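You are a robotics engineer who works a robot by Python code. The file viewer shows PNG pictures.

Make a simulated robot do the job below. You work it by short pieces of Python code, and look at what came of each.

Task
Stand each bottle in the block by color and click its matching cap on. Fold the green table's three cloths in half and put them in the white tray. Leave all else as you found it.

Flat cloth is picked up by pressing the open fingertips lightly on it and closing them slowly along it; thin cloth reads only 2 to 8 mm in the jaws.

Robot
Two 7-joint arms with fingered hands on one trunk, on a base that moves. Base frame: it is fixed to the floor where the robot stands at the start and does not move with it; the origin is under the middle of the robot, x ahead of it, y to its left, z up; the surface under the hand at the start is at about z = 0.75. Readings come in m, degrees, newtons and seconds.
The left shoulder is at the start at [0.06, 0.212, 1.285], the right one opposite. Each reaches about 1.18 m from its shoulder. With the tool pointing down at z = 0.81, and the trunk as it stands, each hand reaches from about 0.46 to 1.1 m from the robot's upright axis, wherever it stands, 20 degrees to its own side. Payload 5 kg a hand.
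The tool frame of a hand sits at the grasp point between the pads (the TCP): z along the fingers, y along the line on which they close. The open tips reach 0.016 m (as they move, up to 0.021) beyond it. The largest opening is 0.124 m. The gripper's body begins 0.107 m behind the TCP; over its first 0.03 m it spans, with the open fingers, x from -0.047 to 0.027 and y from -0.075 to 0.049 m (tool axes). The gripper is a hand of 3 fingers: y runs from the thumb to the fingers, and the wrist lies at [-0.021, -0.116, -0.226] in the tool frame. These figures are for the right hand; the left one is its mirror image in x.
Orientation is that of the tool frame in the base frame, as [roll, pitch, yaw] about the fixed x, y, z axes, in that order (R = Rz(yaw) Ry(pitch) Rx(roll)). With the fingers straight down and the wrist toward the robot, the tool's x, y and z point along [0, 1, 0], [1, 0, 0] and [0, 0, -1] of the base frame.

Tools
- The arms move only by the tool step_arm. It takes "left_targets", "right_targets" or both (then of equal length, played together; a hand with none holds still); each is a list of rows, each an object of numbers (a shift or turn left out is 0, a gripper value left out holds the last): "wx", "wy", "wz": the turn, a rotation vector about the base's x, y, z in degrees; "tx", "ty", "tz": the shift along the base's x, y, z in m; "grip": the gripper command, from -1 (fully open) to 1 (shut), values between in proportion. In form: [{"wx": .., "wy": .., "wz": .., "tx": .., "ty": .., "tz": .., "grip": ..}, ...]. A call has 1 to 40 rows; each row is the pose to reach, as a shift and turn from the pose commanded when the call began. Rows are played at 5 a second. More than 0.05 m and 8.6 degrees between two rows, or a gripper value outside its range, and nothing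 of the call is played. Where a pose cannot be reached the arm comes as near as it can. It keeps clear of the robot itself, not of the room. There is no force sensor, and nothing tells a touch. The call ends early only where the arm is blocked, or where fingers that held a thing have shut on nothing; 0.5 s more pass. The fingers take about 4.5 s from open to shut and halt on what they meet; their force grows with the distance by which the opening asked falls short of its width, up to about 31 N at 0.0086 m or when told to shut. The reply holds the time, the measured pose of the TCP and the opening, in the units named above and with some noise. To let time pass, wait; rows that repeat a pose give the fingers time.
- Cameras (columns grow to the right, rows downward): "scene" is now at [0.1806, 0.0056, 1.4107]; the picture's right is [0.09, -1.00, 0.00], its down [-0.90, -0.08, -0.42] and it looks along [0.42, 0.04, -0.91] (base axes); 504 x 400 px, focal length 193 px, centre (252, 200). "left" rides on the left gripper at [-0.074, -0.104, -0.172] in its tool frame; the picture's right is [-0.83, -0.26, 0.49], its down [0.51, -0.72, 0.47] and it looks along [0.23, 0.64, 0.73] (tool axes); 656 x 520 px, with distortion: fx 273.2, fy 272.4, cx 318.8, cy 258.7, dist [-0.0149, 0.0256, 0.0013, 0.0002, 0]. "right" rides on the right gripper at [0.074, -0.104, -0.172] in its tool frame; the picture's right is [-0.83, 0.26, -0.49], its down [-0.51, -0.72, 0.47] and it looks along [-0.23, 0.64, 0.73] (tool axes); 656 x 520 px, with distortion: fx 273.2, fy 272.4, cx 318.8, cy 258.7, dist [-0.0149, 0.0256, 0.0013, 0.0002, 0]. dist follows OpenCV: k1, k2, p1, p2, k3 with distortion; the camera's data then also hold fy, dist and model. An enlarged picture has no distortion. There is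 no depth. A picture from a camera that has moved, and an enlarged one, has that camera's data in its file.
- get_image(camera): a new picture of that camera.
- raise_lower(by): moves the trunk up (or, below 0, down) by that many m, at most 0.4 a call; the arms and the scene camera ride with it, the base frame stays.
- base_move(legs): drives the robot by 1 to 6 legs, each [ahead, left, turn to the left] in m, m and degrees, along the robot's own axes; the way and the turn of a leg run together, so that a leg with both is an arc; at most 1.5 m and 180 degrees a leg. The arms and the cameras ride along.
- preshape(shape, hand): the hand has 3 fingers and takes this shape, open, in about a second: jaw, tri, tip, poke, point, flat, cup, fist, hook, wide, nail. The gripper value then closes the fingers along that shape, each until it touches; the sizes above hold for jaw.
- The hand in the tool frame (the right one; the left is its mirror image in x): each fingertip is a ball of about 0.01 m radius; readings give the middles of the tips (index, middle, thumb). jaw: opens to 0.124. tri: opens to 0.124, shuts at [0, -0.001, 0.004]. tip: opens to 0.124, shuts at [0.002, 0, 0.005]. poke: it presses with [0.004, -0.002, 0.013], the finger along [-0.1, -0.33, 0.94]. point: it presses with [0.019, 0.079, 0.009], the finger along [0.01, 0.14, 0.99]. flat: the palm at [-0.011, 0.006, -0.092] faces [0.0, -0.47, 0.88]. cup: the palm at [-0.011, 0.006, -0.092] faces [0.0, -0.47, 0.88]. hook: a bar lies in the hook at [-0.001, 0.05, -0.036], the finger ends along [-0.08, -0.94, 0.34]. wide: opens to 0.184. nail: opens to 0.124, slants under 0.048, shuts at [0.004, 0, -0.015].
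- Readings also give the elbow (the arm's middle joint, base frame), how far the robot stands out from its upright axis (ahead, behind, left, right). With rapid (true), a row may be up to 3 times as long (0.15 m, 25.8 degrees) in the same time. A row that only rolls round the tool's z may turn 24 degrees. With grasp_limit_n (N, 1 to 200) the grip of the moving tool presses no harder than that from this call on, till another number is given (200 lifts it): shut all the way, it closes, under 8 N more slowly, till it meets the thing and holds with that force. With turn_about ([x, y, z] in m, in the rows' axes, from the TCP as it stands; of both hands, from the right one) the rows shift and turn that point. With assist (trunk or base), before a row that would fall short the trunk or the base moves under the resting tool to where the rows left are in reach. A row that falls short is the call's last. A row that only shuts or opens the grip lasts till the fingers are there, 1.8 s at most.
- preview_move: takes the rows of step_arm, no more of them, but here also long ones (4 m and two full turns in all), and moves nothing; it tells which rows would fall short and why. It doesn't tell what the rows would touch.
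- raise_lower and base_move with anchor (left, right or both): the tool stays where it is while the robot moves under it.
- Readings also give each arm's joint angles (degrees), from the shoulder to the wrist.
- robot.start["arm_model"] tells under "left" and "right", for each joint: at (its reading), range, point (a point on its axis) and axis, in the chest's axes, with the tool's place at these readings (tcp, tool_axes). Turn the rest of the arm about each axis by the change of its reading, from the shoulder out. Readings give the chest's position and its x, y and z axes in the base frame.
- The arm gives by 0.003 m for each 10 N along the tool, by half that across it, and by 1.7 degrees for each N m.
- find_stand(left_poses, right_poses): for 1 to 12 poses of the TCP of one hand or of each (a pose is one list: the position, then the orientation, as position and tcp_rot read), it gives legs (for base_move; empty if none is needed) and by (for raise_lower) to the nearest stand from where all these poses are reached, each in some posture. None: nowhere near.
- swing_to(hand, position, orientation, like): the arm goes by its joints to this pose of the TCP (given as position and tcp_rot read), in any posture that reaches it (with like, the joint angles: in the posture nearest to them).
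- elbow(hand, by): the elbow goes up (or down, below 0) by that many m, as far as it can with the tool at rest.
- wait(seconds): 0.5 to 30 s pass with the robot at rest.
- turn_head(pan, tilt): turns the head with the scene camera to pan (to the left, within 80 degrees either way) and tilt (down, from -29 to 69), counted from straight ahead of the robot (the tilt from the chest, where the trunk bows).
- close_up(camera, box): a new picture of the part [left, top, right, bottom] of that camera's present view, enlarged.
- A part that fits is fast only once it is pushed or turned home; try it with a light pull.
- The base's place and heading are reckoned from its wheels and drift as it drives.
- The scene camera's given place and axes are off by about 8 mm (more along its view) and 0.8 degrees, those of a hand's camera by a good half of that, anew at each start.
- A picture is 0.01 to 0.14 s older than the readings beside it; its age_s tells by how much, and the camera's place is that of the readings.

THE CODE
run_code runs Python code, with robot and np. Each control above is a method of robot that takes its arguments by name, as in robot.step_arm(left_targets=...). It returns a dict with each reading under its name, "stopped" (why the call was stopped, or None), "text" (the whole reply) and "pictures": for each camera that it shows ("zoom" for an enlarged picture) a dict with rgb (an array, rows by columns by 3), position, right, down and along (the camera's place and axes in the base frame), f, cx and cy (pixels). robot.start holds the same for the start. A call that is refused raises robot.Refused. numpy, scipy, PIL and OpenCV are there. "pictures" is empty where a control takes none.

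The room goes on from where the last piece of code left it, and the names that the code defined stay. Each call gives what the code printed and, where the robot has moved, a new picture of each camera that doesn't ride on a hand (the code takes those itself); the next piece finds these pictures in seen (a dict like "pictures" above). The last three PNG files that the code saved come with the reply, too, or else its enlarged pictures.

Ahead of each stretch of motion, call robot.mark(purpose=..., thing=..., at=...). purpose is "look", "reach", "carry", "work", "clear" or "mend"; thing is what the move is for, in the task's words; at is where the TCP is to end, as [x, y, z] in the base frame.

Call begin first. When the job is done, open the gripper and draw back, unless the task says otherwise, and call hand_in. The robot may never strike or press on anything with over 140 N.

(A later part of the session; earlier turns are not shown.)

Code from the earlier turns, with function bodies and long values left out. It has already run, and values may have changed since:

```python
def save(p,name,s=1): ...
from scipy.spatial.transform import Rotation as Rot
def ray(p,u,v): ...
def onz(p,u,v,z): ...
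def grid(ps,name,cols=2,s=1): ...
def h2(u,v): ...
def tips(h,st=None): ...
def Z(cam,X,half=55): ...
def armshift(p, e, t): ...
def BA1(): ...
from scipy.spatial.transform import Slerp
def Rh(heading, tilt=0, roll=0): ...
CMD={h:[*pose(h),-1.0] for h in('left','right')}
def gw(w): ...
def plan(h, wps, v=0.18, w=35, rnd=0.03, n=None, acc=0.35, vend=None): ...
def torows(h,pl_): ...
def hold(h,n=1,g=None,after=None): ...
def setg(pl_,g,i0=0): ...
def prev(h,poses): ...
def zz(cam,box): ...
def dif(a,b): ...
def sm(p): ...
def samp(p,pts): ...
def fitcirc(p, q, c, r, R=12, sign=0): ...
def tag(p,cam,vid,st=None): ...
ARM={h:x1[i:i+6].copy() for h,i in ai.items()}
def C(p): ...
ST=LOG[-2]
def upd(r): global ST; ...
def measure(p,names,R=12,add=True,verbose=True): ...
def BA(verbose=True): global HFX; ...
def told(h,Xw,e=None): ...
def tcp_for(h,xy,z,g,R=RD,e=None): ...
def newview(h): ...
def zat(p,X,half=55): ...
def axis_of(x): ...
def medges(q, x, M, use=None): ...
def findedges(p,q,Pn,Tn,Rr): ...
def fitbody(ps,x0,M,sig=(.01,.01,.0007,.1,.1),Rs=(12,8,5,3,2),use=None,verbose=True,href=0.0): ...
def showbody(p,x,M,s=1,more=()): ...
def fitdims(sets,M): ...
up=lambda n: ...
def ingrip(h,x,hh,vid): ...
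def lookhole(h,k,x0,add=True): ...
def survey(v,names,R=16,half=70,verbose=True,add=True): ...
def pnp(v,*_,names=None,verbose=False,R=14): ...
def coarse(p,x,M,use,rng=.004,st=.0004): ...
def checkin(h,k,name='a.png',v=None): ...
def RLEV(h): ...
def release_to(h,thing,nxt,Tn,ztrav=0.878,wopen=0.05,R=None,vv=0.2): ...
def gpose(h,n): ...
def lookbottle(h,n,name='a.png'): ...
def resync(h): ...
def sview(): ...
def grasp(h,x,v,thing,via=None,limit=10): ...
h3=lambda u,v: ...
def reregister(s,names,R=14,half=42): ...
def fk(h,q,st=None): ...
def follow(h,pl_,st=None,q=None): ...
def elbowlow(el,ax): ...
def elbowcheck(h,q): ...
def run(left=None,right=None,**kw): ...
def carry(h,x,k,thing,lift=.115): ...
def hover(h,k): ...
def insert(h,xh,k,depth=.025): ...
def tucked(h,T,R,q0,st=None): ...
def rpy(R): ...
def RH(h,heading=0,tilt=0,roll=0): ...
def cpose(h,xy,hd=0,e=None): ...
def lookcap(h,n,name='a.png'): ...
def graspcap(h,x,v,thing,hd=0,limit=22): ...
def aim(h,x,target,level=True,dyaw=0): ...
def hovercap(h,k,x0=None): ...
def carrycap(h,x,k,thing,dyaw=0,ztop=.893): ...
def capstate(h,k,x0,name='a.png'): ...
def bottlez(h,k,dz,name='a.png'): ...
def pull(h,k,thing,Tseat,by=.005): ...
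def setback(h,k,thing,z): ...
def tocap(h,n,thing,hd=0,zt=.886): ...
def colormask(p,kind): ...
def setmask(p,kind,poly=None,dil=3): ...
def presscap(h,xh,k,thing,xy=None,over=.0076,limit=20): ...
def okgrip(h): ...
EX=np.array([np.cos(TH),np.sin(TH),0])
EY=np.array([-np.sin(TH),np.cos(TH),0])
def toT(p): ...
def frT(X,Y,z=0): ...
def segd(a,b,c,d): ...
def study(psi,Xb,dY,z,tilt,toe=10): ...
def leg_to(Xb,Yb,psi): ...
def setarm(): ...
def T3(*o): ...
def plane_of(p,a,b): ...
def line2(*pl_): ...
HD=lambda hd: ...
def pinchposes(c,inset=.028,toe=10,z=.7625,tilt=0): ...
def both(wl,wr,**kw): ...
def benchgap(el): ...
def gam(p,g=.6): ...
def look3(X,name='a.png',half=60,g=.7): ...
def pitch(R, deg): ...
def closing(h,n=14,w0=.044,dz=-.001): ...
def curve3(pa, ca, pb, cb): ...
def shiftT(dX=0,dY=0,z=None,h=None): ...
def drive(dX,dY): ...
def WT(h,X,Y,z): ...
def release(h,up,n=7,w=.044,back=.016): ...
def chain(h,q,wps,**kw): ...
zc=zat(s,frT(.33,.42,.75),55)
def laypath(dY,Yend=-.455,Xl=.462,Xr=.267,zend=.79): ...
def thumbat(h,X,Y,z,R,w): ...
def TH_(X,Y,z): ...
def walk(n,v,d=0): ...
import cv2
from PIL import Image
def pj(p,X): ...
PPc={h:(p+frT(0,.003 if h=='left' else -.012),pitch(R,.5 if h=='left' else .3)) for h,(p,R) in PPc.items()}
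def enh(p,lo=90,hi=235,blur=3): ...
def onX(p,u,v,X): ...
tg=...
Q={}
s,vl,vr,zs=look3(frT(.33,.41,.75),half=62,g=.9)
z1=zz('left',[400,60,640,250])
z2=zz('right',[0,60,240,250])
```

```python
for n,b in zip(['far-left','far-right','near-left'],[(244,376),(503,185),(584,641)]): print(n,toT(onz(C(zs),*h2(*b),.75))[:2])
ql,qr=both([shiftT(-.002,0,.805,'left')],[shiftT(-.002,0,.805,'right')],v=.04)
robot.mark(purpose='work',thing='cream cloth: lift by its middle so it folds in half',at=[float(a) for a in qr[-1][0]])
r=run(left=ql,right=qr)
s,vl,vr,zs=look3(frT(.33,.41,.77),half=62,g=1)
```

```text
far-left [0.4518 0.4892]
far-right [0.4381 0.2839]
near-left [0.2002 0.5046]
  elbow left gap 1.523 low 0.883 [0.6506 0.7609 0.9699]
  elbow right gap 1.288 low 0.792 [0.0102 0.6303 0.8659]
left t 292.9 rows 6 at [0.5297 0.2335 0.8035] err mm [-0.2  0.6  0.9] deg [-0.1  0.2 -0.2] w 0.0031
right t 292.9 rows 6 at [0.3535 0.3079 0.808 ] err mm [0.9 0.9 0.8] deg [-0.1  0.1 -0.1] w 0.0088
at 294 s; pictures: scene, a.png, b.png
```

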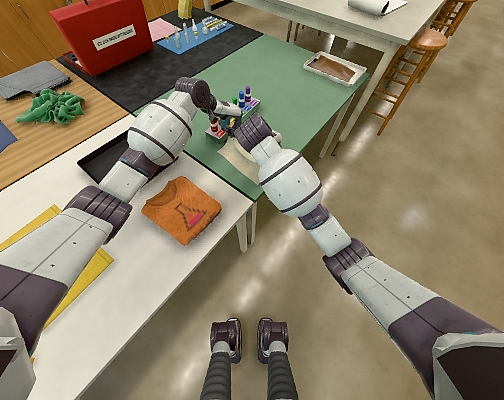

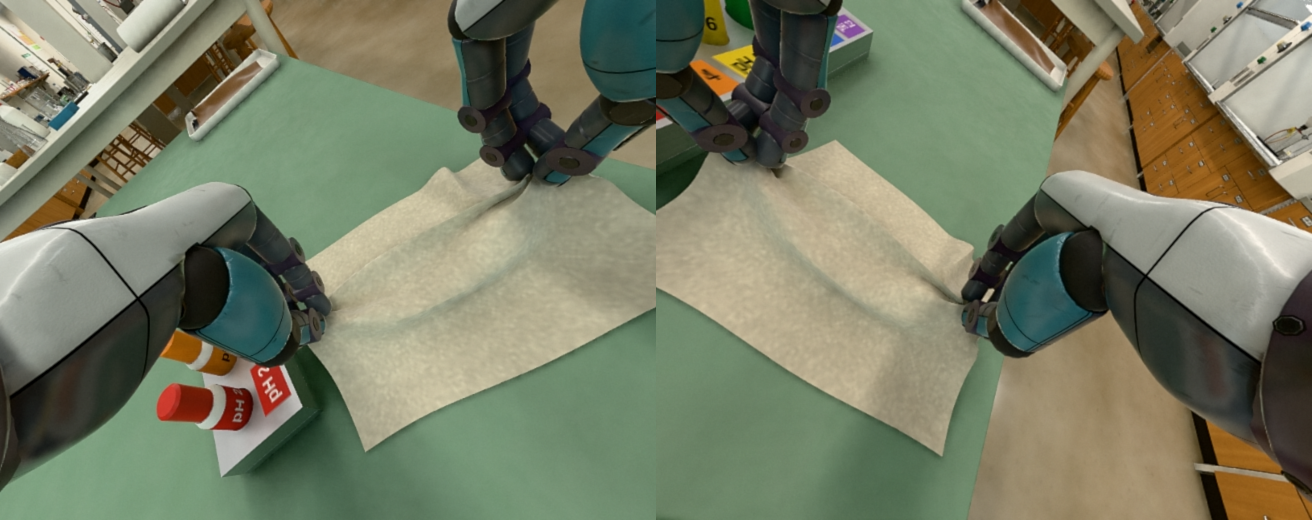

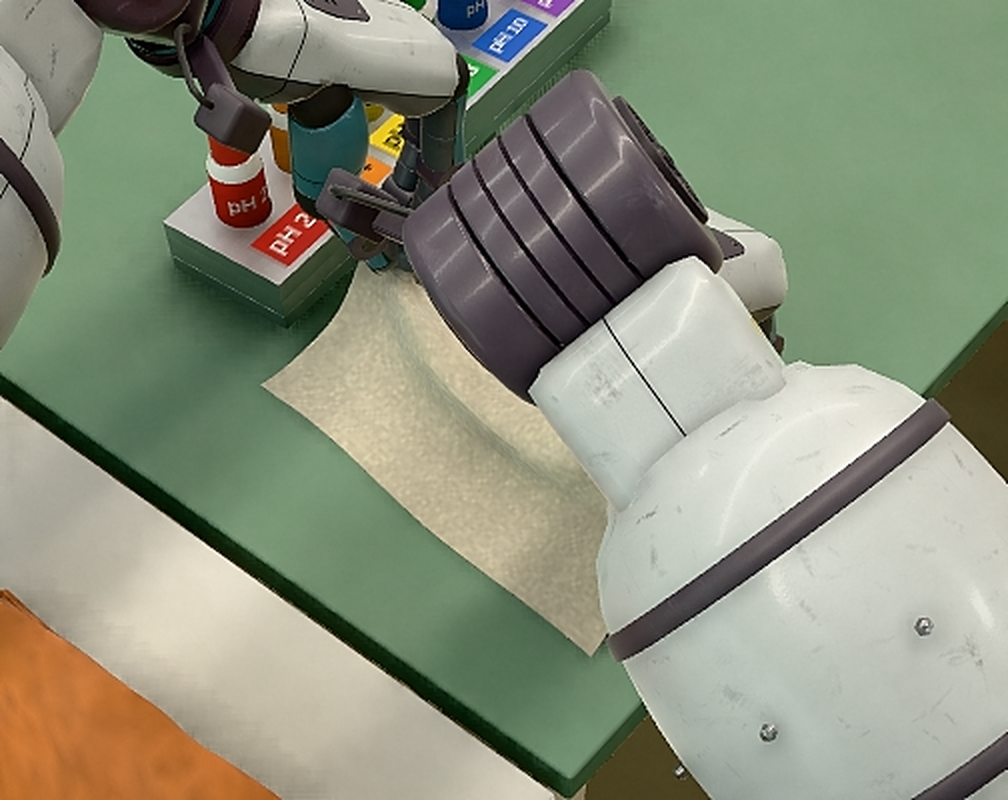

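```python
Rz4=Rot.from_euler('z',4,degrees=True).as_matrix()
ql,qr=both([(WT('left',.4275,.395,.925),Rz4@CMD['left'][1])],[(WT('right',.2305,.395,.925),Rz4@CMD['right'][1])],v=.08)
robot.mark(purpose='work',thing='cream cloth: lift by its middle so it folds in half',at=[float(a) for a in qr[-1][0]])
r=run(left=ql,right=qr)
s,vl,vr,zs=look3(frT(.33,.40,.85),half=62,g=1)
```

```text
elbow left gap 1.513 low 0.893 [0.6723 0.7432 1.0034]
  elbow right gap 1.228 low 0.799 [0.0272 0.5779 0.8998]
left t 296.7 rows 9 at [0.5321 0.2347 0.9232] err mm [0.4 0.3 0.6] deg [-0.1  0.  -0. ] w 0.0
right t 296.7 rows 9 at [0.3488 0.2978 0.9275] err mm [0.7 0.8 0.3] deg [-0.1  0.  -0. ] w 0.0088
STOPPED stopped in row 9 (left hand): the held thing left the tool; the commanded pose is now the measured one
t: 296.7
left_position: [0.5321, 0.2347, 0.9232]
left_tcp_rot: [179.8, 0.0, -25.2]
left_grip_width: 0.0
left_shape: jaw
left_fingertips: [[-0.0089, 0.0076, 0.0045], [0.0153, 0.0048, 0.0033], [0.0007, -0.0046, 0.0016]]
left_joint angles: [70.2, 23.5, -36.4, 85.6, 52.5, -75.9, -11.4]
left_elbow: [0.672, 0.7439, 1.003]
right_position: [0.3488, 0.2978, 0.9275]
right_tcp_rot: [179.8, -0.2, -13.1]
right_grip_width: 0.0088
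right_shape: jaw
right_fingertips: [[0.0086, 0.0114, 0.0036], [-0.0156, 0.0112, 0.0024], [0.0024, -0.0078, 0.0006]]
right_joint angles: [55.3, 10.6, -33.1, 109.8, -8.1, -114.3, 57.9]
right_elbow: [0.0261, 0.5769, 0.9012]
left joints allow a turn about the tool's z of: [150.0, -50.0]
right joints allow a turn about the tool's z of: [0.0, -260.0]
trunk travel left (down, up): [-0.475, 0.088]
robot x, y, heading: [0.1719, 0.9915, -69.7]
stands out: [0.9, 0.26, 0.48, 0.36]
chest position: [0.1849, 0.9536, 1.2927]
chest axes: [[0.3214, -0.8633, -0.3892], [0.9372, 0.3489, 0.0], [0.1358, -0.3648, 0.9212]]
head pan, tilt: [-0.1, 62.0]
stopped in row 9 (left hand): the held thing left the tool; the commanded pose is now the measured one
Traceback (most recent call last):
  File "code154", line 4, in <module>
    r=run(left=ql,right=qr)
  File "code37", line 15, in run
    raise RuntimeError('stopped')
RuntimeError: stopped
at 297 s; pictures: scene
```

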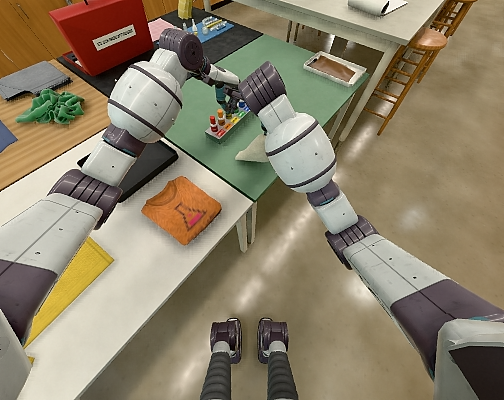

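```python
s,vl,vr,zs=look3(frT(.30,.40,.80),half=55,g=1)
z1=zz('left',[330,130,656,400]); z2=zz('right',[60,200,380,460]); grid([z1,z2],'c.png')
```

```text
at 298 s; pictures: a.png, b.png, c.png
```

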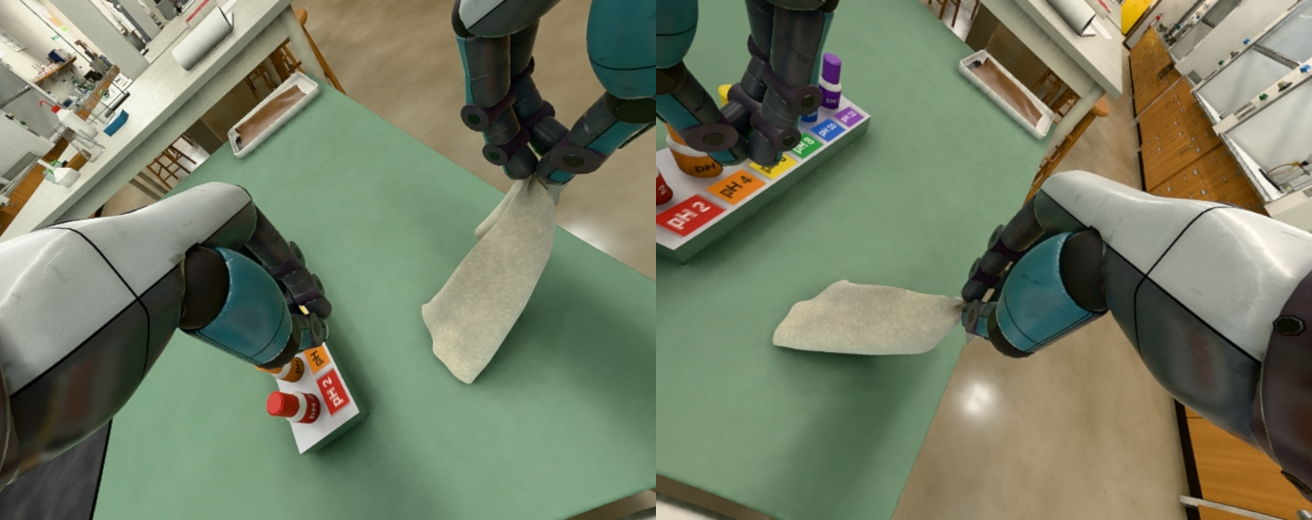

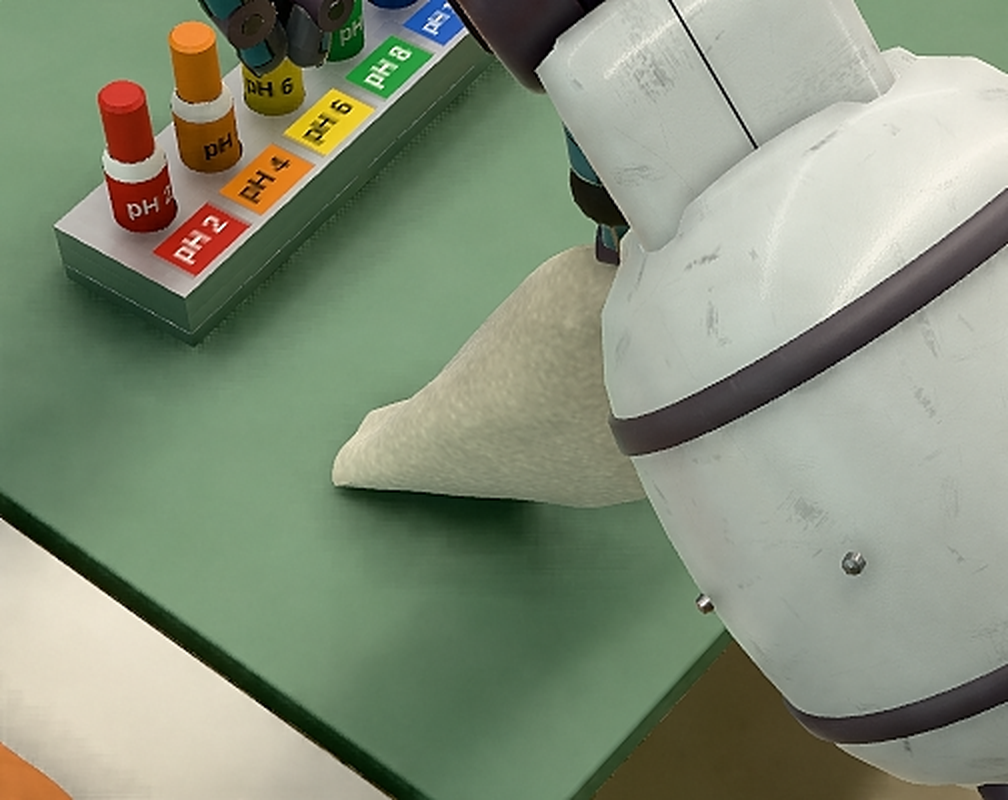

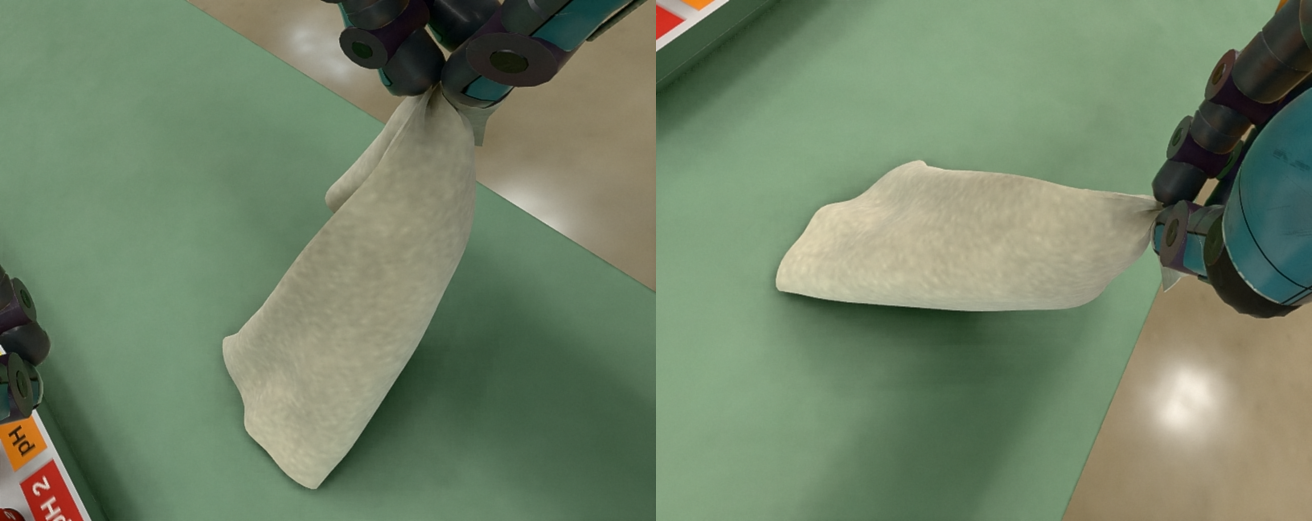

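```python
pin=np.array([.2305,.395,.918])
for n,o in dict(tip=((z1,315,488),(z2,123,290),(zs,*h2(335,485))),k1=((z1,246,428),(z2,165,208),(zs,*h2(370,412))),k2=((z1,224,340),(z2,264,161)),small=((z1,480,146),(z2,508,292))).items():
    X,e=T3(*o); print(n,X,e,np.linalg.norm(X-pin))
z3=zz('left',[405,285,505,395]); z4=zz('right',[105,265,225,365]); z5=zat(s,frT(.34,.43,.76),18)
grid([z3,z4],'a.png'); save(z5,'b.png',2)
z6=zz('left',[460,150,590,260]); save(z6,'c.png',1)
```

```text
tip [0.3578 0.456  0.7504] [1.9 2.3 0.9] 0.21916290176449804
k1 [0.37  0.415 0.758] [2.5 2.8 1.7] 0.2131715437999603
k2 [0.3475 0.3702 0.7779] [1. 1.] 0.18424956490024724
small [0.1923 0.3745 0.8189] [0.9 0.9] 0.10816391186653297
at 298 s; pictures: a.png, b.png, c.png
```

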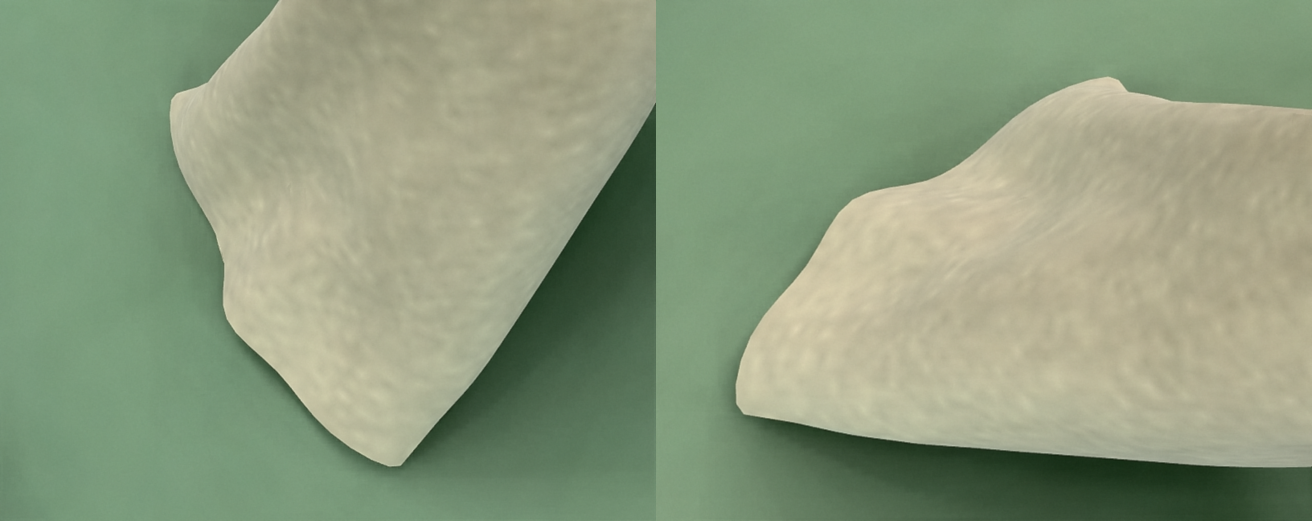

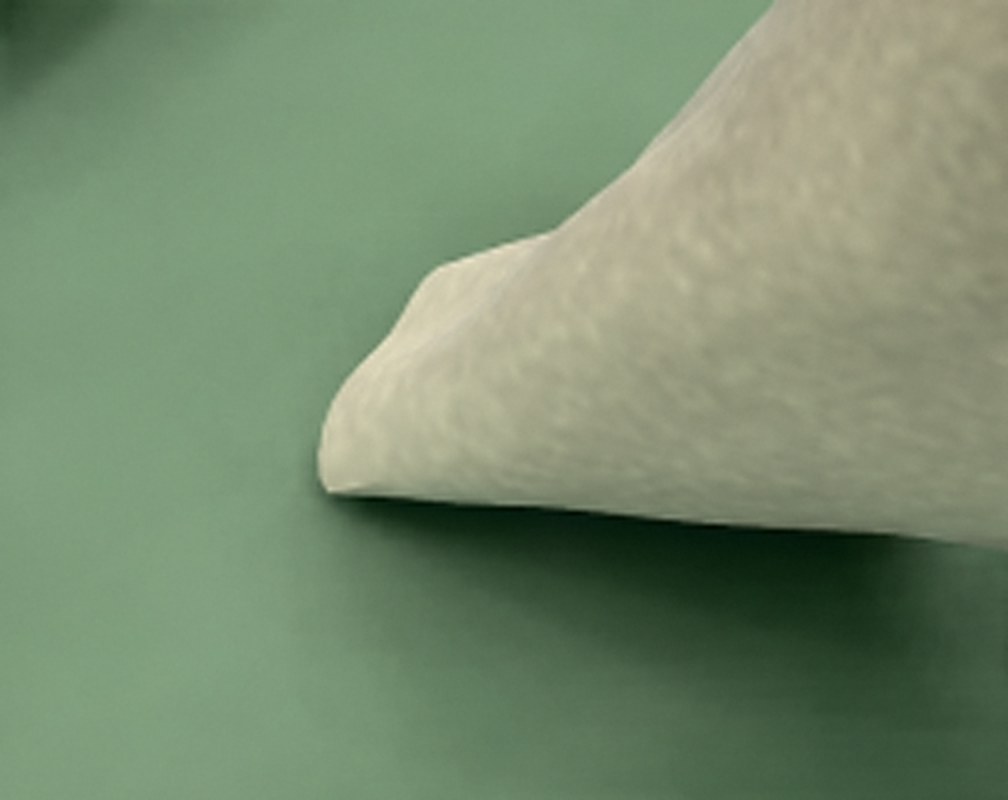

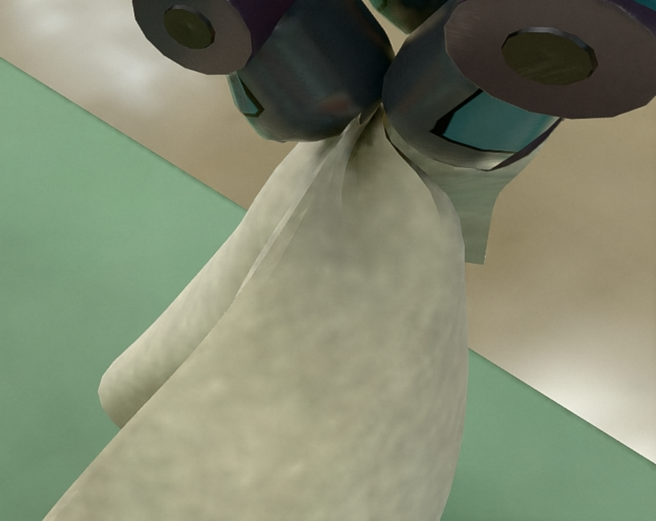

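```python
CMD['left'][2]=1.0; CMD['right'][2]=1.0
qr=plan('right',[WT('right',.25,.385,1.045)],v=.08)
ql=plan('left',[WT('left',.455,.41,.93)],n=len(qr)); setg(ql,gw(.044))
robot.mark(purpose='mend',thing='cream cloth: let it hang free',at=[float(a) for a in qr[-1][0]])
r=run(left=ql,right=qr)
s,vl,vr,zs=look3(frT(.25,.385,.90),half=65,g=1)
```

```text
elbow left gap 1.514 low 0.925 [0.6846 0.7516 1.0086]
  elbow right gap 1.154 low 0.834 [0.0756 0.5182 0.9612]
left t 299.7 rows 9 at [0.5624 0.2396 0.927 ] err mm [-0.2 -0.  -0.6] deg [ 0. -0.  0.] w 0.0398
right t 299.7 rows 9 at [0.3626 0.2808 1.0468] err mm [-0.6 -0.4 -0.4] deg [-0. -0.  0.] w 0.0088
at 301 s; pictures: scene, a.png, b.png
```

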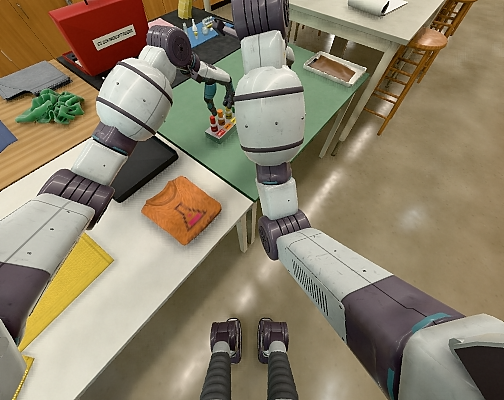

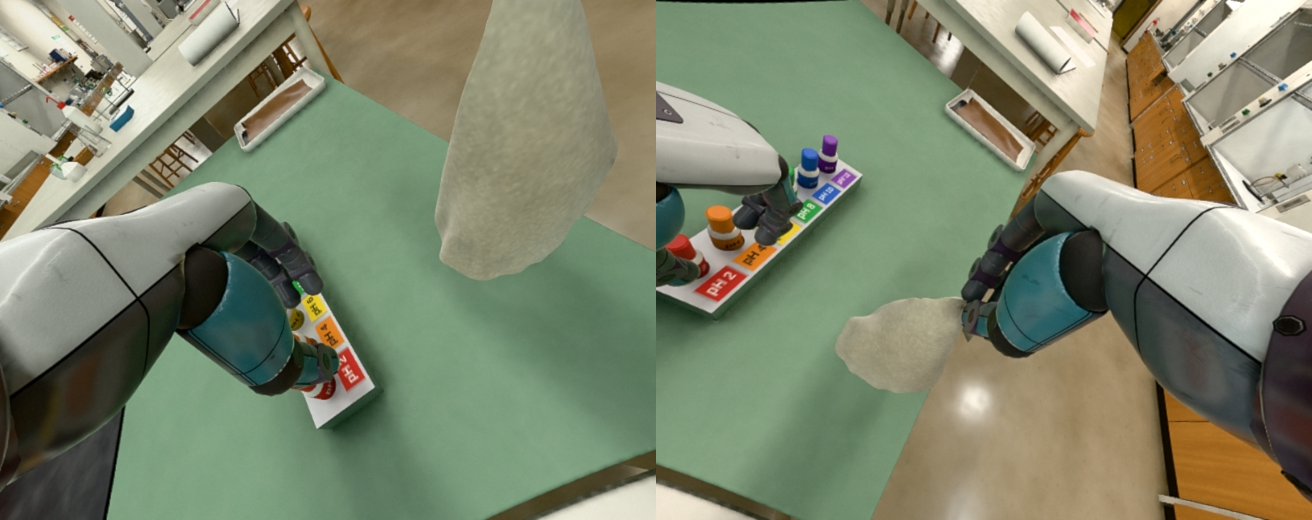

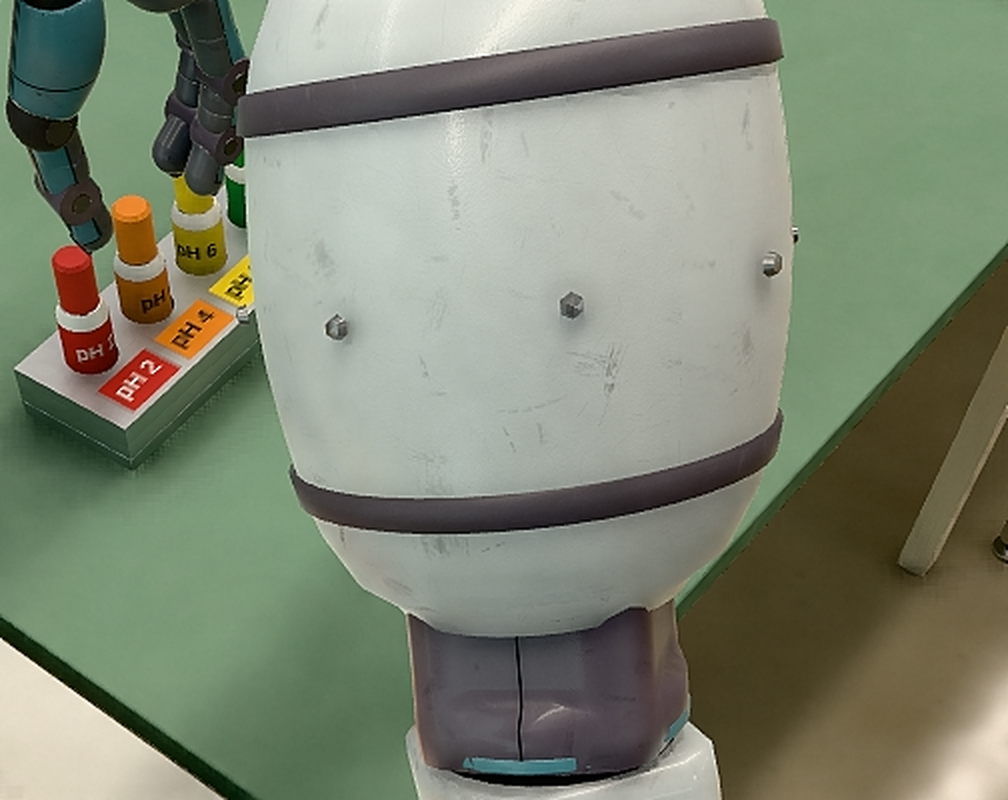

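```python
z1=zz('left',[410,110,640,300]); z2=zz('right',[160,270,340,410]); grid([z1,z2],'a.png')
z3=zz('left',[400,0,656,200]); save(z3,'b.png',1)
for n,p in(('l',vl),('r',vr)): print(n,toT(C(p)['position']))
print(ST['left_joint angles'],ST['right_joint angles'])
am=robot.start['arm_model']; print(am['left'].keys() if isinstance(am['left'],dict) else type(am['left']))
print(str(am['left'])[:1500])
```

```text
l [0.3886 0.5203 1.1015]
r [0.3126 0.4995 1.2153]
[70.5, 25.3, -35.2, 84.8, 54.5, -76.1, -13.7] [58.2, -13.9, -12.8, 108.7, -35.4, -115.2, 27.0]
dict_keys(['at', 'range', 'point', 'axis', 'slides', 'tcp', 'tool_axes'])
{'at': [41.84, 30.77, 2.25, 107.04, 29.95, -87.85, 6.66], 'range': [[-66.0, 170.0], [-23.0, 147.0], [-147.0, 147.0], [2.0, 144.0], [-164.0, 164.0], [-115.0, 115.0], [-172.0, 172.0]], 'point': [[0.02, 0.1279, 0.0], [0.02, 0.2117, 0.0], [0.1023, 0.2852, -0.0919], [0.3204, 0.4577, -0.2817], [0.4228, 0.459, -0.178], [0.5822, 0.4237, 0.0741], [0.6298, 0.4236, 0.0464]], 'axis': [[0.0, -1.0, 0.0], [0.745, 0.0, 0.6671], [-0.5731, -0.5117, 0.6401], [0.3703, -0.8585, -0.3547], [-0.5309, 0.1177, -0.8392], [-0.0597, -0.993, -0.1015], [-0.8647, 0.0006, 0.5023]], 'slides': [False, False, False, False, False, False, False], 'tcp': [0.7765, 0.4022, -0.0888], 'tool_axes': [[0.0014, 1.0, 0.0012], [0.9215, -0.0018, 0.3883], [0.3883, 0.0005, -0.9215]]}
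at 303 s; pictures: a.png, b.png
```

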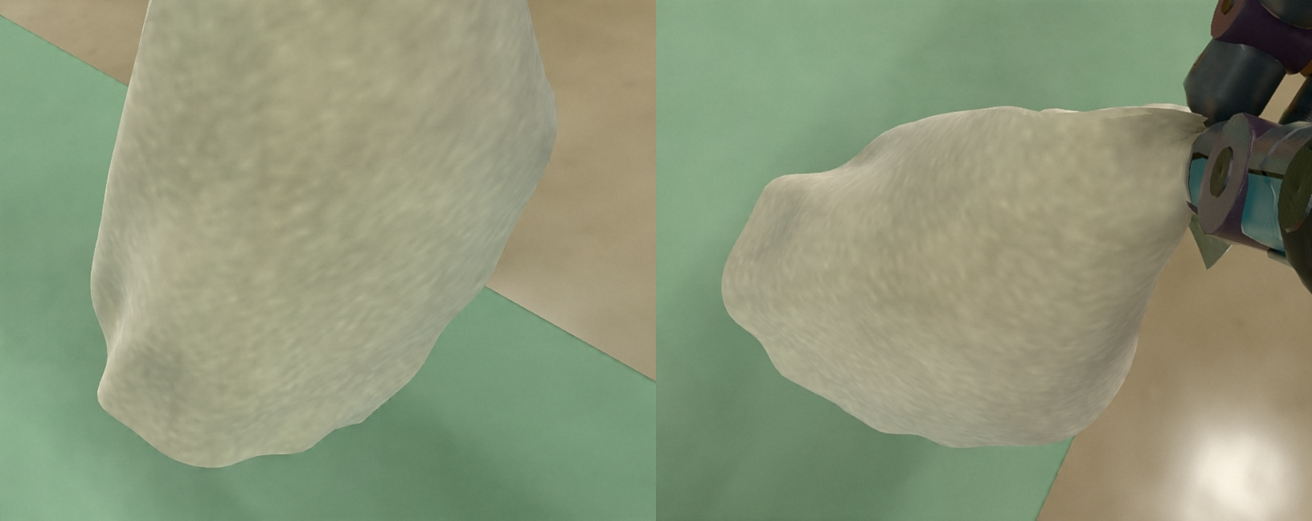

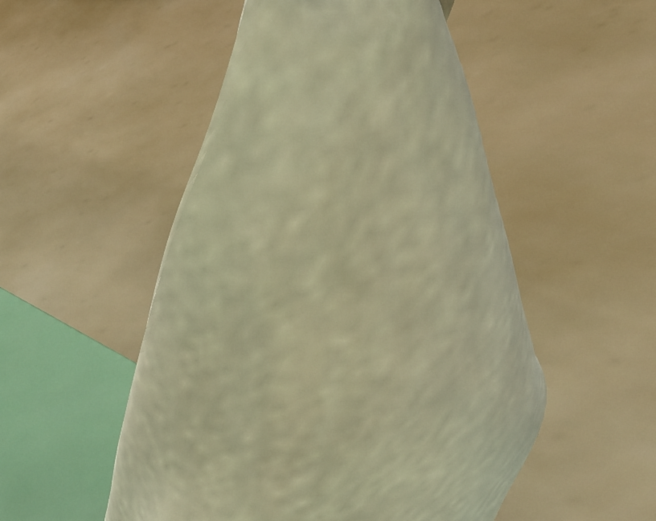

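```python
from scipy import ndimage as ndi, optimize as opt
def prj(p,X):   # X: (...,3) base frame; p undistorted (zoom) with calibrated pose
    d=X-np.array(p['position']); z=d@np.array(p['along'])
    return p['cx']+p['f']*(d@np.array(p['right']))/z, p['cy']+p['f']*(d@np.array(p['down']))/z
def gray(p): return p['rgb'].astype(np.float32)@np.array([.33,.34,.33],np.float32)
def samp(G,u,v): return cv2.remap(G,u.astype(np.float32),v.astype(np.float32),cv2.INTER_LINEAR,borderMode=cv2.BORDER_REPLICATE)
Czc=C(zc); res=.001
gx,gy=np.meshgrid(np.arange(.19,.475,res),np.arange(.275,.555,res),indexing='ij')
Xg=gx[...,None]*EX+gy[...,None]*EY+np.array([0,0,.750])
FL=samp(gray(zc),*prj(Czc,Xg))
def band(G,a,b): return cv2.GaussianBlur(G,(0,0),a)-cv2.GaussianBlur(G,(0,0),b)
FLb=band(FL,.8,4)
Image.fromarray(np.hstack([cv2.resize(np.clip(FL,0,255),None,fx=2,fy=2),cv2.resize(np.clip(128+FLb*15,0,255),None,fx=2,fy=2)]).astype(np.uint8)).save('a.png')
print([toT(onz(Czc,*h2(u,v),.75)) for u,v in((78,426),(527,48),(940,361))])
t=FLb[180:230,100:150]; m=cv2.matchTemplate(FLb,t,cv2.TM_CCOEFF_NORMED); pk=(m==ndi.maximum_filter(m,9))&(m>.3); print([(i,j,round(float(m[i,j]),2)) for i,j in zip(*np.nonzero(pk))])
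```

```text
[array([0.4538, 0.5388, 0.75  ]), array([0.456 , 0.2898, 0.75  ]), array([0.204 , 0.2901, 0.75  ])]
[(np.int64(180), np.int64(100), 1.0)]
at 303 s; pictures: a.png
```

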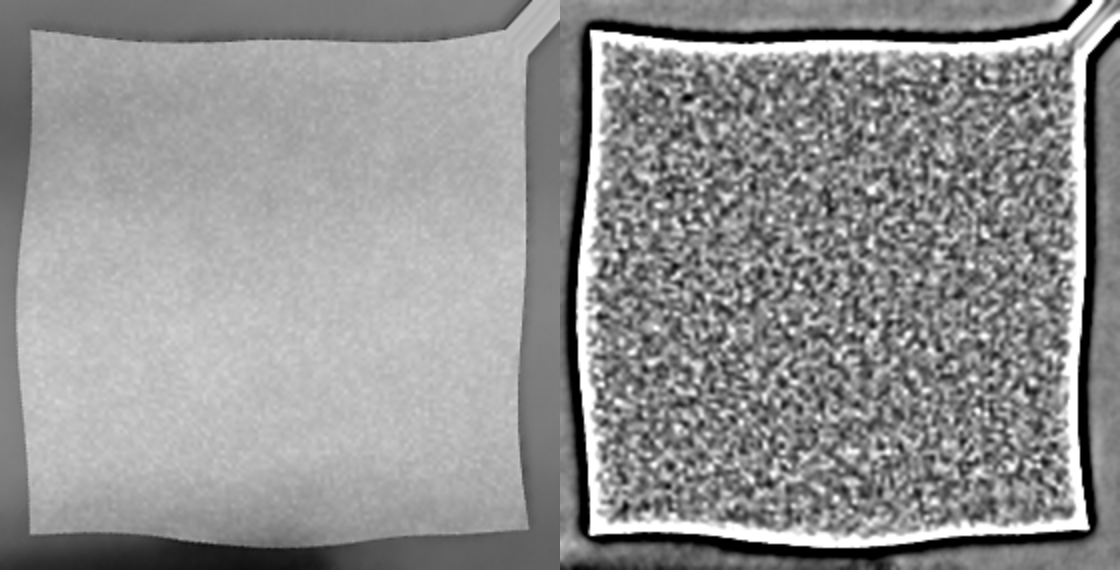

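```python
import time
FM=ndi.binary_erosion(FL>cv2.GaussianBlur(FL,(0,0),1).min()*0+150,iterations=1); FM=ndi.binary_fill_holes(ndi.binary_opening(FM,iterations=2)); FM[:20,255:]=False
def nb(G,M,a,b):
    M=M.astype(np.float32); f=lambda s:cv2.GaussianBlur(G*M,(0,0),s)/(cv2.GaussianBlur(M,(0,0),s)+1e-6)
    return (f(a)-f(b))*M
FMe=ndi.binary_erosion(FM,iterations=2); FLb=nb(FL,FMe,.8,3.5)
def clothmask(p):
    a=cv2.GaussianBlur(p['rgb'].astype(np.float32),(0,0),1.2); R,G,B=a[...,0],a[...,1],a[...,2]
    m=(R>G*.93)&(R<G*1.13)&(B>G*.72)&(B<G*.97)&(G>85); m=ndi.binary_opening(m,iterations=2); l,n=ndi.label(m)
    return ndi.binary_erosion(ndi.binary_fill_holes(l==1+np.argmax(np.bincount(l.ravel())[1:])),iterations=3)
def matmap(p,ppm,seeds,hw=11,step=6,thr=.5):
    M=clothmask(p); B=nb(gray(p),M,.7*ppm,3.2*ppm); Mf=M.astype(np.float32)
    ii,jj=np.mgrid[-hw:hw+1,-hw:hw+1].astype(np.float32); W=np.exp(-(ii**2+jj**2)/(2*(hw*.75)**2))
    def patch(c,A,im=B,i=ii,j=jj): return samp(im,c[0]+A[0,0]*i+A[0,1]*j,c[1]+A[1,0]*i+A[1,1]*j)
    gy_,gx_=np.gradient(B)
    def refine(m,c,A):
        T=samp(FLb,m[1]+jj,m[0]+ii); c=np.array(c,float); A=A.copy(); A0=A.copy()
        for it in range(7):
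            w=W*patch(c,A,Mf)*samp(FMe.astype(np.float32),m[1]+jj,m[0]+ii)
            if w.sum()<.4*W.sum(): return 0,c,A
            P=patch(c,A); g=(w*P*T).sum()/((w*T*T).sum()+1e-9); ncc=(w*P*T).sum()/np.sqrt((w*P*P).sum()*(w*T*T).sum()+1e-9)
            if it==6: break
            a,b=patch(c,A,gx_),patch(c,A,gy_); J=np.stack([a,b,a*ii,a*jj,b*ii,b*jj],-1).reshape(-1,6); r=(max(g,.5*np.sqrt((w*P*P).sum()/((w*T*T).sum()+1e-9)))*T-P).ravel(); ww=w.ravel()
            H=J.T@(J*ww[:,None]); d=np.linalg.solve(H+np.diag(np.diag(H))*.03+1e-9*np.eye(6),J.T@(r*ww))*1.3; c+=d[:2]; A+=d[2:].reshape(2,2)
        return (ncc if abs(A-A0).max()<.45*ppm else 0),c,A
    out={}; hs=14; si,sj=np.mgrid[-hs:hs+1,-hs:hs+1].astype(np.float32); Q=[]
    for c in seeds:
        best=(0,)
        for sc in(.82,1,1.22):
          for t,phs in((1,[0]),(.8,range(0,180,30)),(.62,range(0,180,22)),(.47,range(0,180,15))):
            for ph in phs:
                Rp=Rot.from_euler('z',ph,degrees=True).as_matrix()[:2,:2]; S=Rp@np.diag([t,1])@Rp.T*ppm*sc
                for th in range(0,360,8):
                    A=S@Rot.from_euler('z',th,degrees=True).as_matrix()[:2,:2]@np.array([[0,1],[1,0]])*1.0
                    mm=cv2.matchTemplate(FLb,patch(c,A,B,si,sj),cv2.TM_CCORR_NORMED); mm[~FMe[hs:-hs,hs:-hs]]=0; k=np.unravel_index(mm.argmax(),mm.shape)
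                    if mm[k]>best[0]: best=(float(mm[k]),np.array(k)+hs,A)
        m=np.round(best[1]/step).astype(int)*step; n,c2,A=refine(m,np.array(c)+best[2]@(m-best[1]),best[2]); print('seed',c,round(best[0],2),best[1],round(float(n),2))
        if n>thr: out[tuple(m)]=(n,c2,A); Q.append(tuple(m))
    while Q:
        Q.sort(key=lambda k:out[k][0]); k=Q.pop(); n,c,A=out[k]
        for d in((step,0),(-step,0),(0,step),(0,-step)):
            m=(k[0]+d[0],k[1]+d[1])
            if m in out or not(0<=m[0]<FM.shape[0] and 0<=m[1]<FM.shape[1] and FM[m]): continue
            c0=c+A@np.array(d); n2,c2,A2=refine(m,c0,A)
            if n2>thr and np.linalg.norm(c2-c0)<2.5*ppm: out[m]=(n2,c2,A2); Q.append(m)
    return out
def showmap(p,o):
    im=np.ascontiguousarray(p['rgb'].copy())
    for (i,j),(n,c,A) in o.items():
        if j%12==0 or abs(j-138)<3: cv2.circle(im,(int(c[0]),int(c[1])),2,(255,0,0) if abs(j-138)<3 else (0,0,255),-1)
    q=dict(p); q['rgb']=im; return q
t0=time.time(); print(C(z1)['f'],C(z2)['f'])
o1=matmap(z1,C(z1)['f']/240.,[(290,230)]); print(len(o1),time.time()-t0)
grid([showmap(z1,o1)],'a.png')
```

```text
744.6 993.7
seed (290, 230) 0.5 [242 141] 0.54
15 5.976625204086304
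at 303 s; pictures: a.png
```

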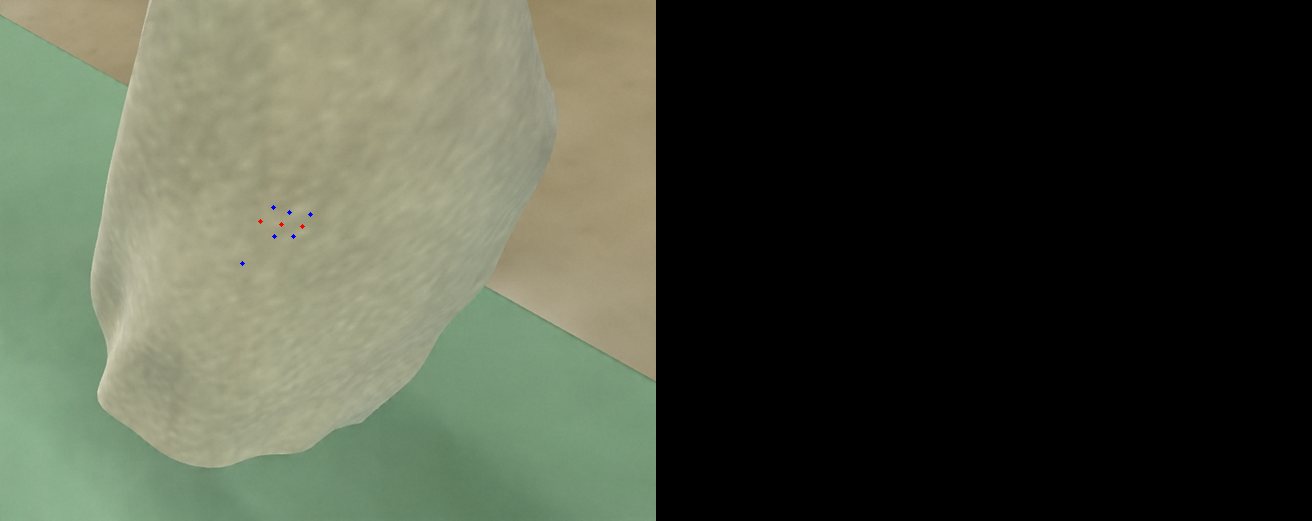

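```python
def seedsearch(p,c,ppm,a,b,hs=16,scs=(.8,.9,1,1.12,1.25)):
    M=clothmask(p); B=nb(gray(p),M,a*ppm*.85,b*ppm*.85); F=nb(FL,FMe,a,b); si,sj=np.mgrid[-hs:hs+1,-hs:hs+1].astype(np.float32); res_=[]
    for sc in scs:
        for t,phs in((1,[0]),(.85,range(0,180,30)),(.72,range(0,180,20)),(.6,range(0,180,15)),(.48,range(0,180,12))):
            for ph in phs:
                Rp=Rot.from_euler('z',ph,degrees=True).as_matrix()[:2,:2]; S=Rp@np.diag([t,1])@Rp.T*ppm*sc
                for th in range(0,360,6):
                    cs,sn=np.cos(np.radians(th)),np.sin(np.radians(th)); A=S@np.array([[cs,-sn],[sn,cs]])@np.array([[0,1],[1,0]])
                    P=samp(B,c[0]+A[0,0]*si+A[0,1]*sj,c[1]+A[1,0]*si+A[1,1]*sj)
                    mm=cv2.matchTemplate(F,P,cv2.TM_CCORR_NORMED); mm[~ndi_ok[hs:-hs,hs:-hs]]=0; k=np.unravel_index(mm.argmax(),mm.shape)
                    res_.append((float(mm[k]),k[0]+hs,k[1]+hs,sc,t,ph,th))
    res_.sort(reverse=True); return res_[:5]
ndi_ok=ndi.binary_erosion(FM,iterations=10)
t0=time.time()
for c in((300,120),(250,300)):
    print(c,seedsearch(z1,c,3.2,.8,3.5),time.time()-t0)
print('R',seedsearch(z2,(330,270),4.0,.8,3.5),time.time()-t0)
Image.fromarray(np.hstack([np.clip(128+nb(gray(z),clothmask(z),2,10)*15,0,255) for z in(z1,z2)]).astype(np.uint8)).save('a.png')
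```

```text
(300, 120) [(0.42465612292289734, np.int64(237), np.int64(197), 0.9, 0.72, 120, 342), (0.4245554208755493, np.int64(58), np.int64(238), 0.9, 0.85, 90, 300), (0.4239252507686615, np.int64(93), np.int64(197), 0.9, 0.72, 20, 336), (0.4237562417984009, np.int64(78), np.int64(241), 1, 0.6, 0, 18), (0.4231267273426056, np.int64(49), np.int64(148), 0.9, 0.72, 80, 192)] 27.397951364517212
(250, 300) [(0.5489851236343384, np.int64(196), np.int64(177), 1.25, 0.72, 80, 24), (0.4938604235649109, np.int64(196), np.int64(177), 1.25, 0.6, 90, 24), (0.47925665974617004, np.int64(196), np.int64(177), 1.25, 0.6, 75, 24), (0.4765639305114746, np.int64(196), np.int64(177), 1.25, 0.6, 75, 18), (0.47183337807655334, np.int64(196), np.int64(178), 1.25, 0.72, 80, 18)] 58.72744631767273
R [(0.5430061221122742, np.int64(125), np.int64(166), 1, 0.6, 135, 78), (0.5295229554176331, np.int64(125), np.int64(166), 0.9, 0.72, 140, 78), (0.5127200484275818, np.int64(125), np.int64(165), 1, 0.6, 150, 84), (0.5112008452415466, np.int64(125), np.int64(166), 0.9, 0.72, 140, 84), (0.4880913496017456, np.int64(126), np.int64(167), 1, 0.6, 135, 84)] 90.37316012382507
at 303 s; pictures: a.png
```

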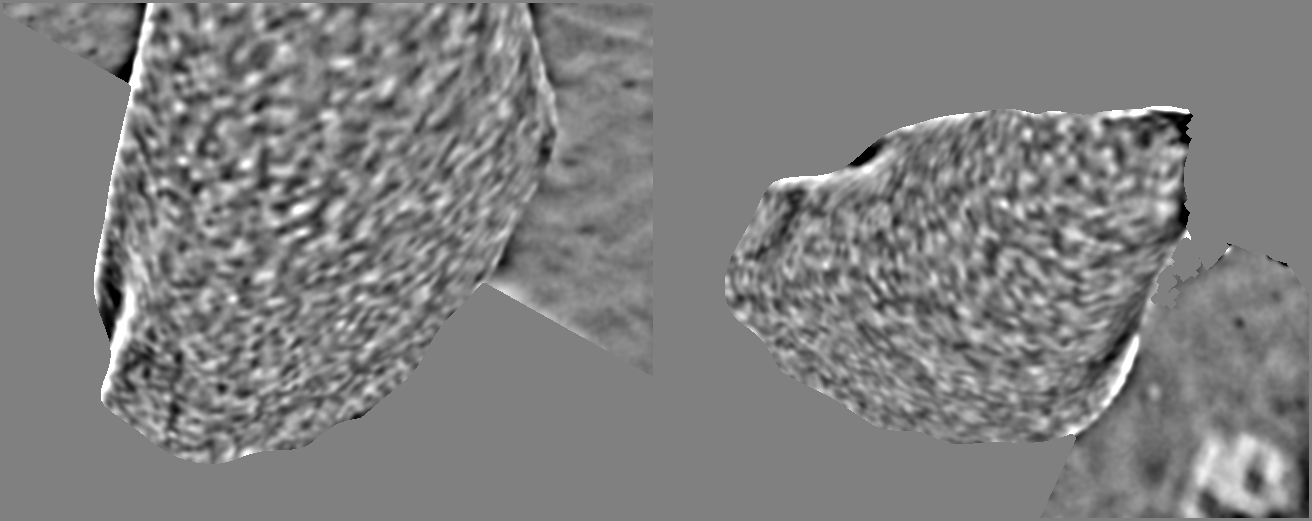

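```python
def Aof(ppm,sc,t,ph,th):
    Rp=Rot.from_euler('z',ph,degrees=True).as_matrix()[:2,:2]; cs,sn=np.cos(np.radians(th)),np.sin(np.radians(th))
    return Rp@np.diag([t,1])@Rp.T*ppm*sc@np.array([[cs,-sn],[sn,cs]])@np.array([[0,1],[1,0]])
def grow(p,ppm,seeds,hw=12,step=5,thr=.45):
    M=clothmask(p); B=nb(gray(p),M,.55*ppm,2.8*ppm); Mf=M.astype(np.float32); FMf=FMe.astype(np.float32)
    ii,jj=np.mgrid[-hw:hw+1,-hw:hw+1].astype(np.float32); W=np.exp(-(ii**2+jj**2)/(2*(hw*.7)**2))
    patch=lambda c,A,im=B: samp(im,c[0]+A[0,0]*ii+A[0,1]*jj,c[1]+A[1,0]*ii+A[1,1]*jj)
    gy_,gx_=np.gradient(B)
    def refine(m,c,A):
        T=samp(FLb,m[1]+jj,m[0]+ii); mT=samp(FMf,m[1]+jj,m[0]+ii); c=np.array(c,float); A=A.copy(); A0=A.copy()
        for it in range(13):
            w=W*patch(c,A,Mf)*mT
            if w.sum()<.45*W.sum(): return 0,c,A
            P=patch(c,A); pp=(w*P*P).sum()+1e-9; tt=(w*T*T).sum()+1e-9; ncc=(w*P*T).sum()/np.sqrt(pp*tt)
            if it==12: break
            a,b=patch(c,A,gx_),patch(c,A,gy_); J=np.stack([a,b,a*ii,a*jj,b*ii,b*jj],-1).reshape(-1,6); r=(np.sqrt(pp/tt)*T-max(ncc,.4)*P).ravel(); ww=w.ravel()
            H=J.T@(J*ww[:,None]); lam=np.r_[0,0,np.diag(H)[2:]*.1]; d=np.linalg.solve(H+np.diag(lam)+1e-9*np.eye(6),J.T@(r*ww)-lam*np.r_[0,0,(A-A0).ravel()]); c+=d[:2]; A+=d[2:].reshape(2,2)
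        return ncc,c,A
    out={};Q=[]
    for c,m0,A in seeds:
        m=tuple(int(a) for a in np.round(np.array(m0)/step)*step); n,c2,A=refine(m,np.array(c)+A@(np.array(m)-m0),A); print('seed',m,round(float(n),2))
        out[m]=(n,c2,A); Q.append(m)
    while Q:
        Q.sort(key=lambda k:out[k][0]); k=Q.pop(); n,c,A=out[k]
        for d in((step,0),(-step,0),(0,step),(0,-step)):
            m=(k[0]+d[0],k[1]+d[1])
            if m in out or not(0<=m[0]<FM.shape[0] and 0<=m[1]<FM.shape[1] and FM[m]): continue
            c0=c+A@np.array(d); n2,c2,A2=refine(m,c0,A)
            if n2>thr and np.linalg.norm(c2-c0)<1.8*ppm: out[m]=(n2,c2,A2); Q.append(m)
    return out
def showmap(p,o):
    im=np.ascontiguousarray(p['rgb'].copy())
    for (i,j),(n,c,A) in o.items():
        if j%20==0 or i%20==0: cv2.circle(im,(int(c[0]),int(c[1])),2,(255,0,0) if j==140 else (0,0,255) if j%20==0 else (0,120,0),-1)
    q=dict(p); q['rgb']=im; return q
o1=grow(z1,4.0,[((250,300),(196,177),Aof(3.2,1.25,.72,80,24))]); o2=grow(z2,3.8,[((330,270),(125,166),Aof(4,1,.6,135,78))])
print(len(o1),len(o2),np.median([v[0] for v in o1.values()]))
grid([showmap(z1,o1),showmap(z2,o2)],'a.png')
for k in sorted(set(o1)&set(o2)):
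    if k[0]%20==0 and k[1]%20==0: print(k,*T3((z1,*o1[k][1]),(z2,*o2[k][1])))
```

```text
seed (195, 175) 0.86
seed (125, 165) 0.77
551 575 0.7823931
(140, 140) [0.2978 0.3937 0.9726] [1.4 1.4]
(140, 160) [0.2884 0.4082 0.9654] [1.4 1.4]
(140, 180) [0.274  0.4172 0.9564] [1.2 1.2]
(140, 200) [0.2571 0.419  0.9458] [1.1 1.1]
(140, 220) [0.24   0.4165 0.9334] [1.2 1.2]
(160, 140) [0.304  0.3902 0.9552] [1.8 1.8]
(160, 160) [0.2977 0.4066 0.9485] [1.5 1.5]
(160, 180) [0.2851 0.4186 0.9412] [1.2 1.2]
(160, 200) [0.268  0.4218 0.9298] [1.2 1.2]
(160, 220) [0.2512 0.4224 0.9192] [1.1 1.1]
(180, 140) [0.3133 0.392  0.9452] [2.6 2.6]
(180, 160) [0.3064 0.4043 0.9316] [1.5 1.5]
(180, 180) [0.2952 0.4174 0.9245] [1.2 1.2]
(180, 200) [0.279  0.4219 0.9141] [1.2 1.2]
(180, 220) [0.2623 0.424  0.9034] [1.1 1.1]
(180, 240) [0.2443 0.4228 0.8916] [1. 1.]
(200, 160) [0.3147 0.4002 0.9133] [1.4 1.4]
(200, 180) [0.3055 0.4152 0.9079] [1.3 1.3]
(200, 200) [0.2897 0.4209 0.8977] [1.2 1.2]
(200, 220) [0.2735 0.4239 0.8876] [1.2 1.2]
(200, 240) [0.2565 0.4247 0.8769] [1.1 1.1]
(220, 180) [0.3153 0.4131 0.8916] [1.4 1.4]
(220, 200) [0.3008 0.4207 0.8827] [1.4 1.4]
(220, 220) [0.2844 0.4234 0.872 ] [1.2 1.2]
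(240, 200) [0.3117 0.4218 0.8696] [0.7 0.7]
(240, 240) [0.2788 0.4243 0.8465] [1. 1.]
at 303 s; pictures: a.png
```

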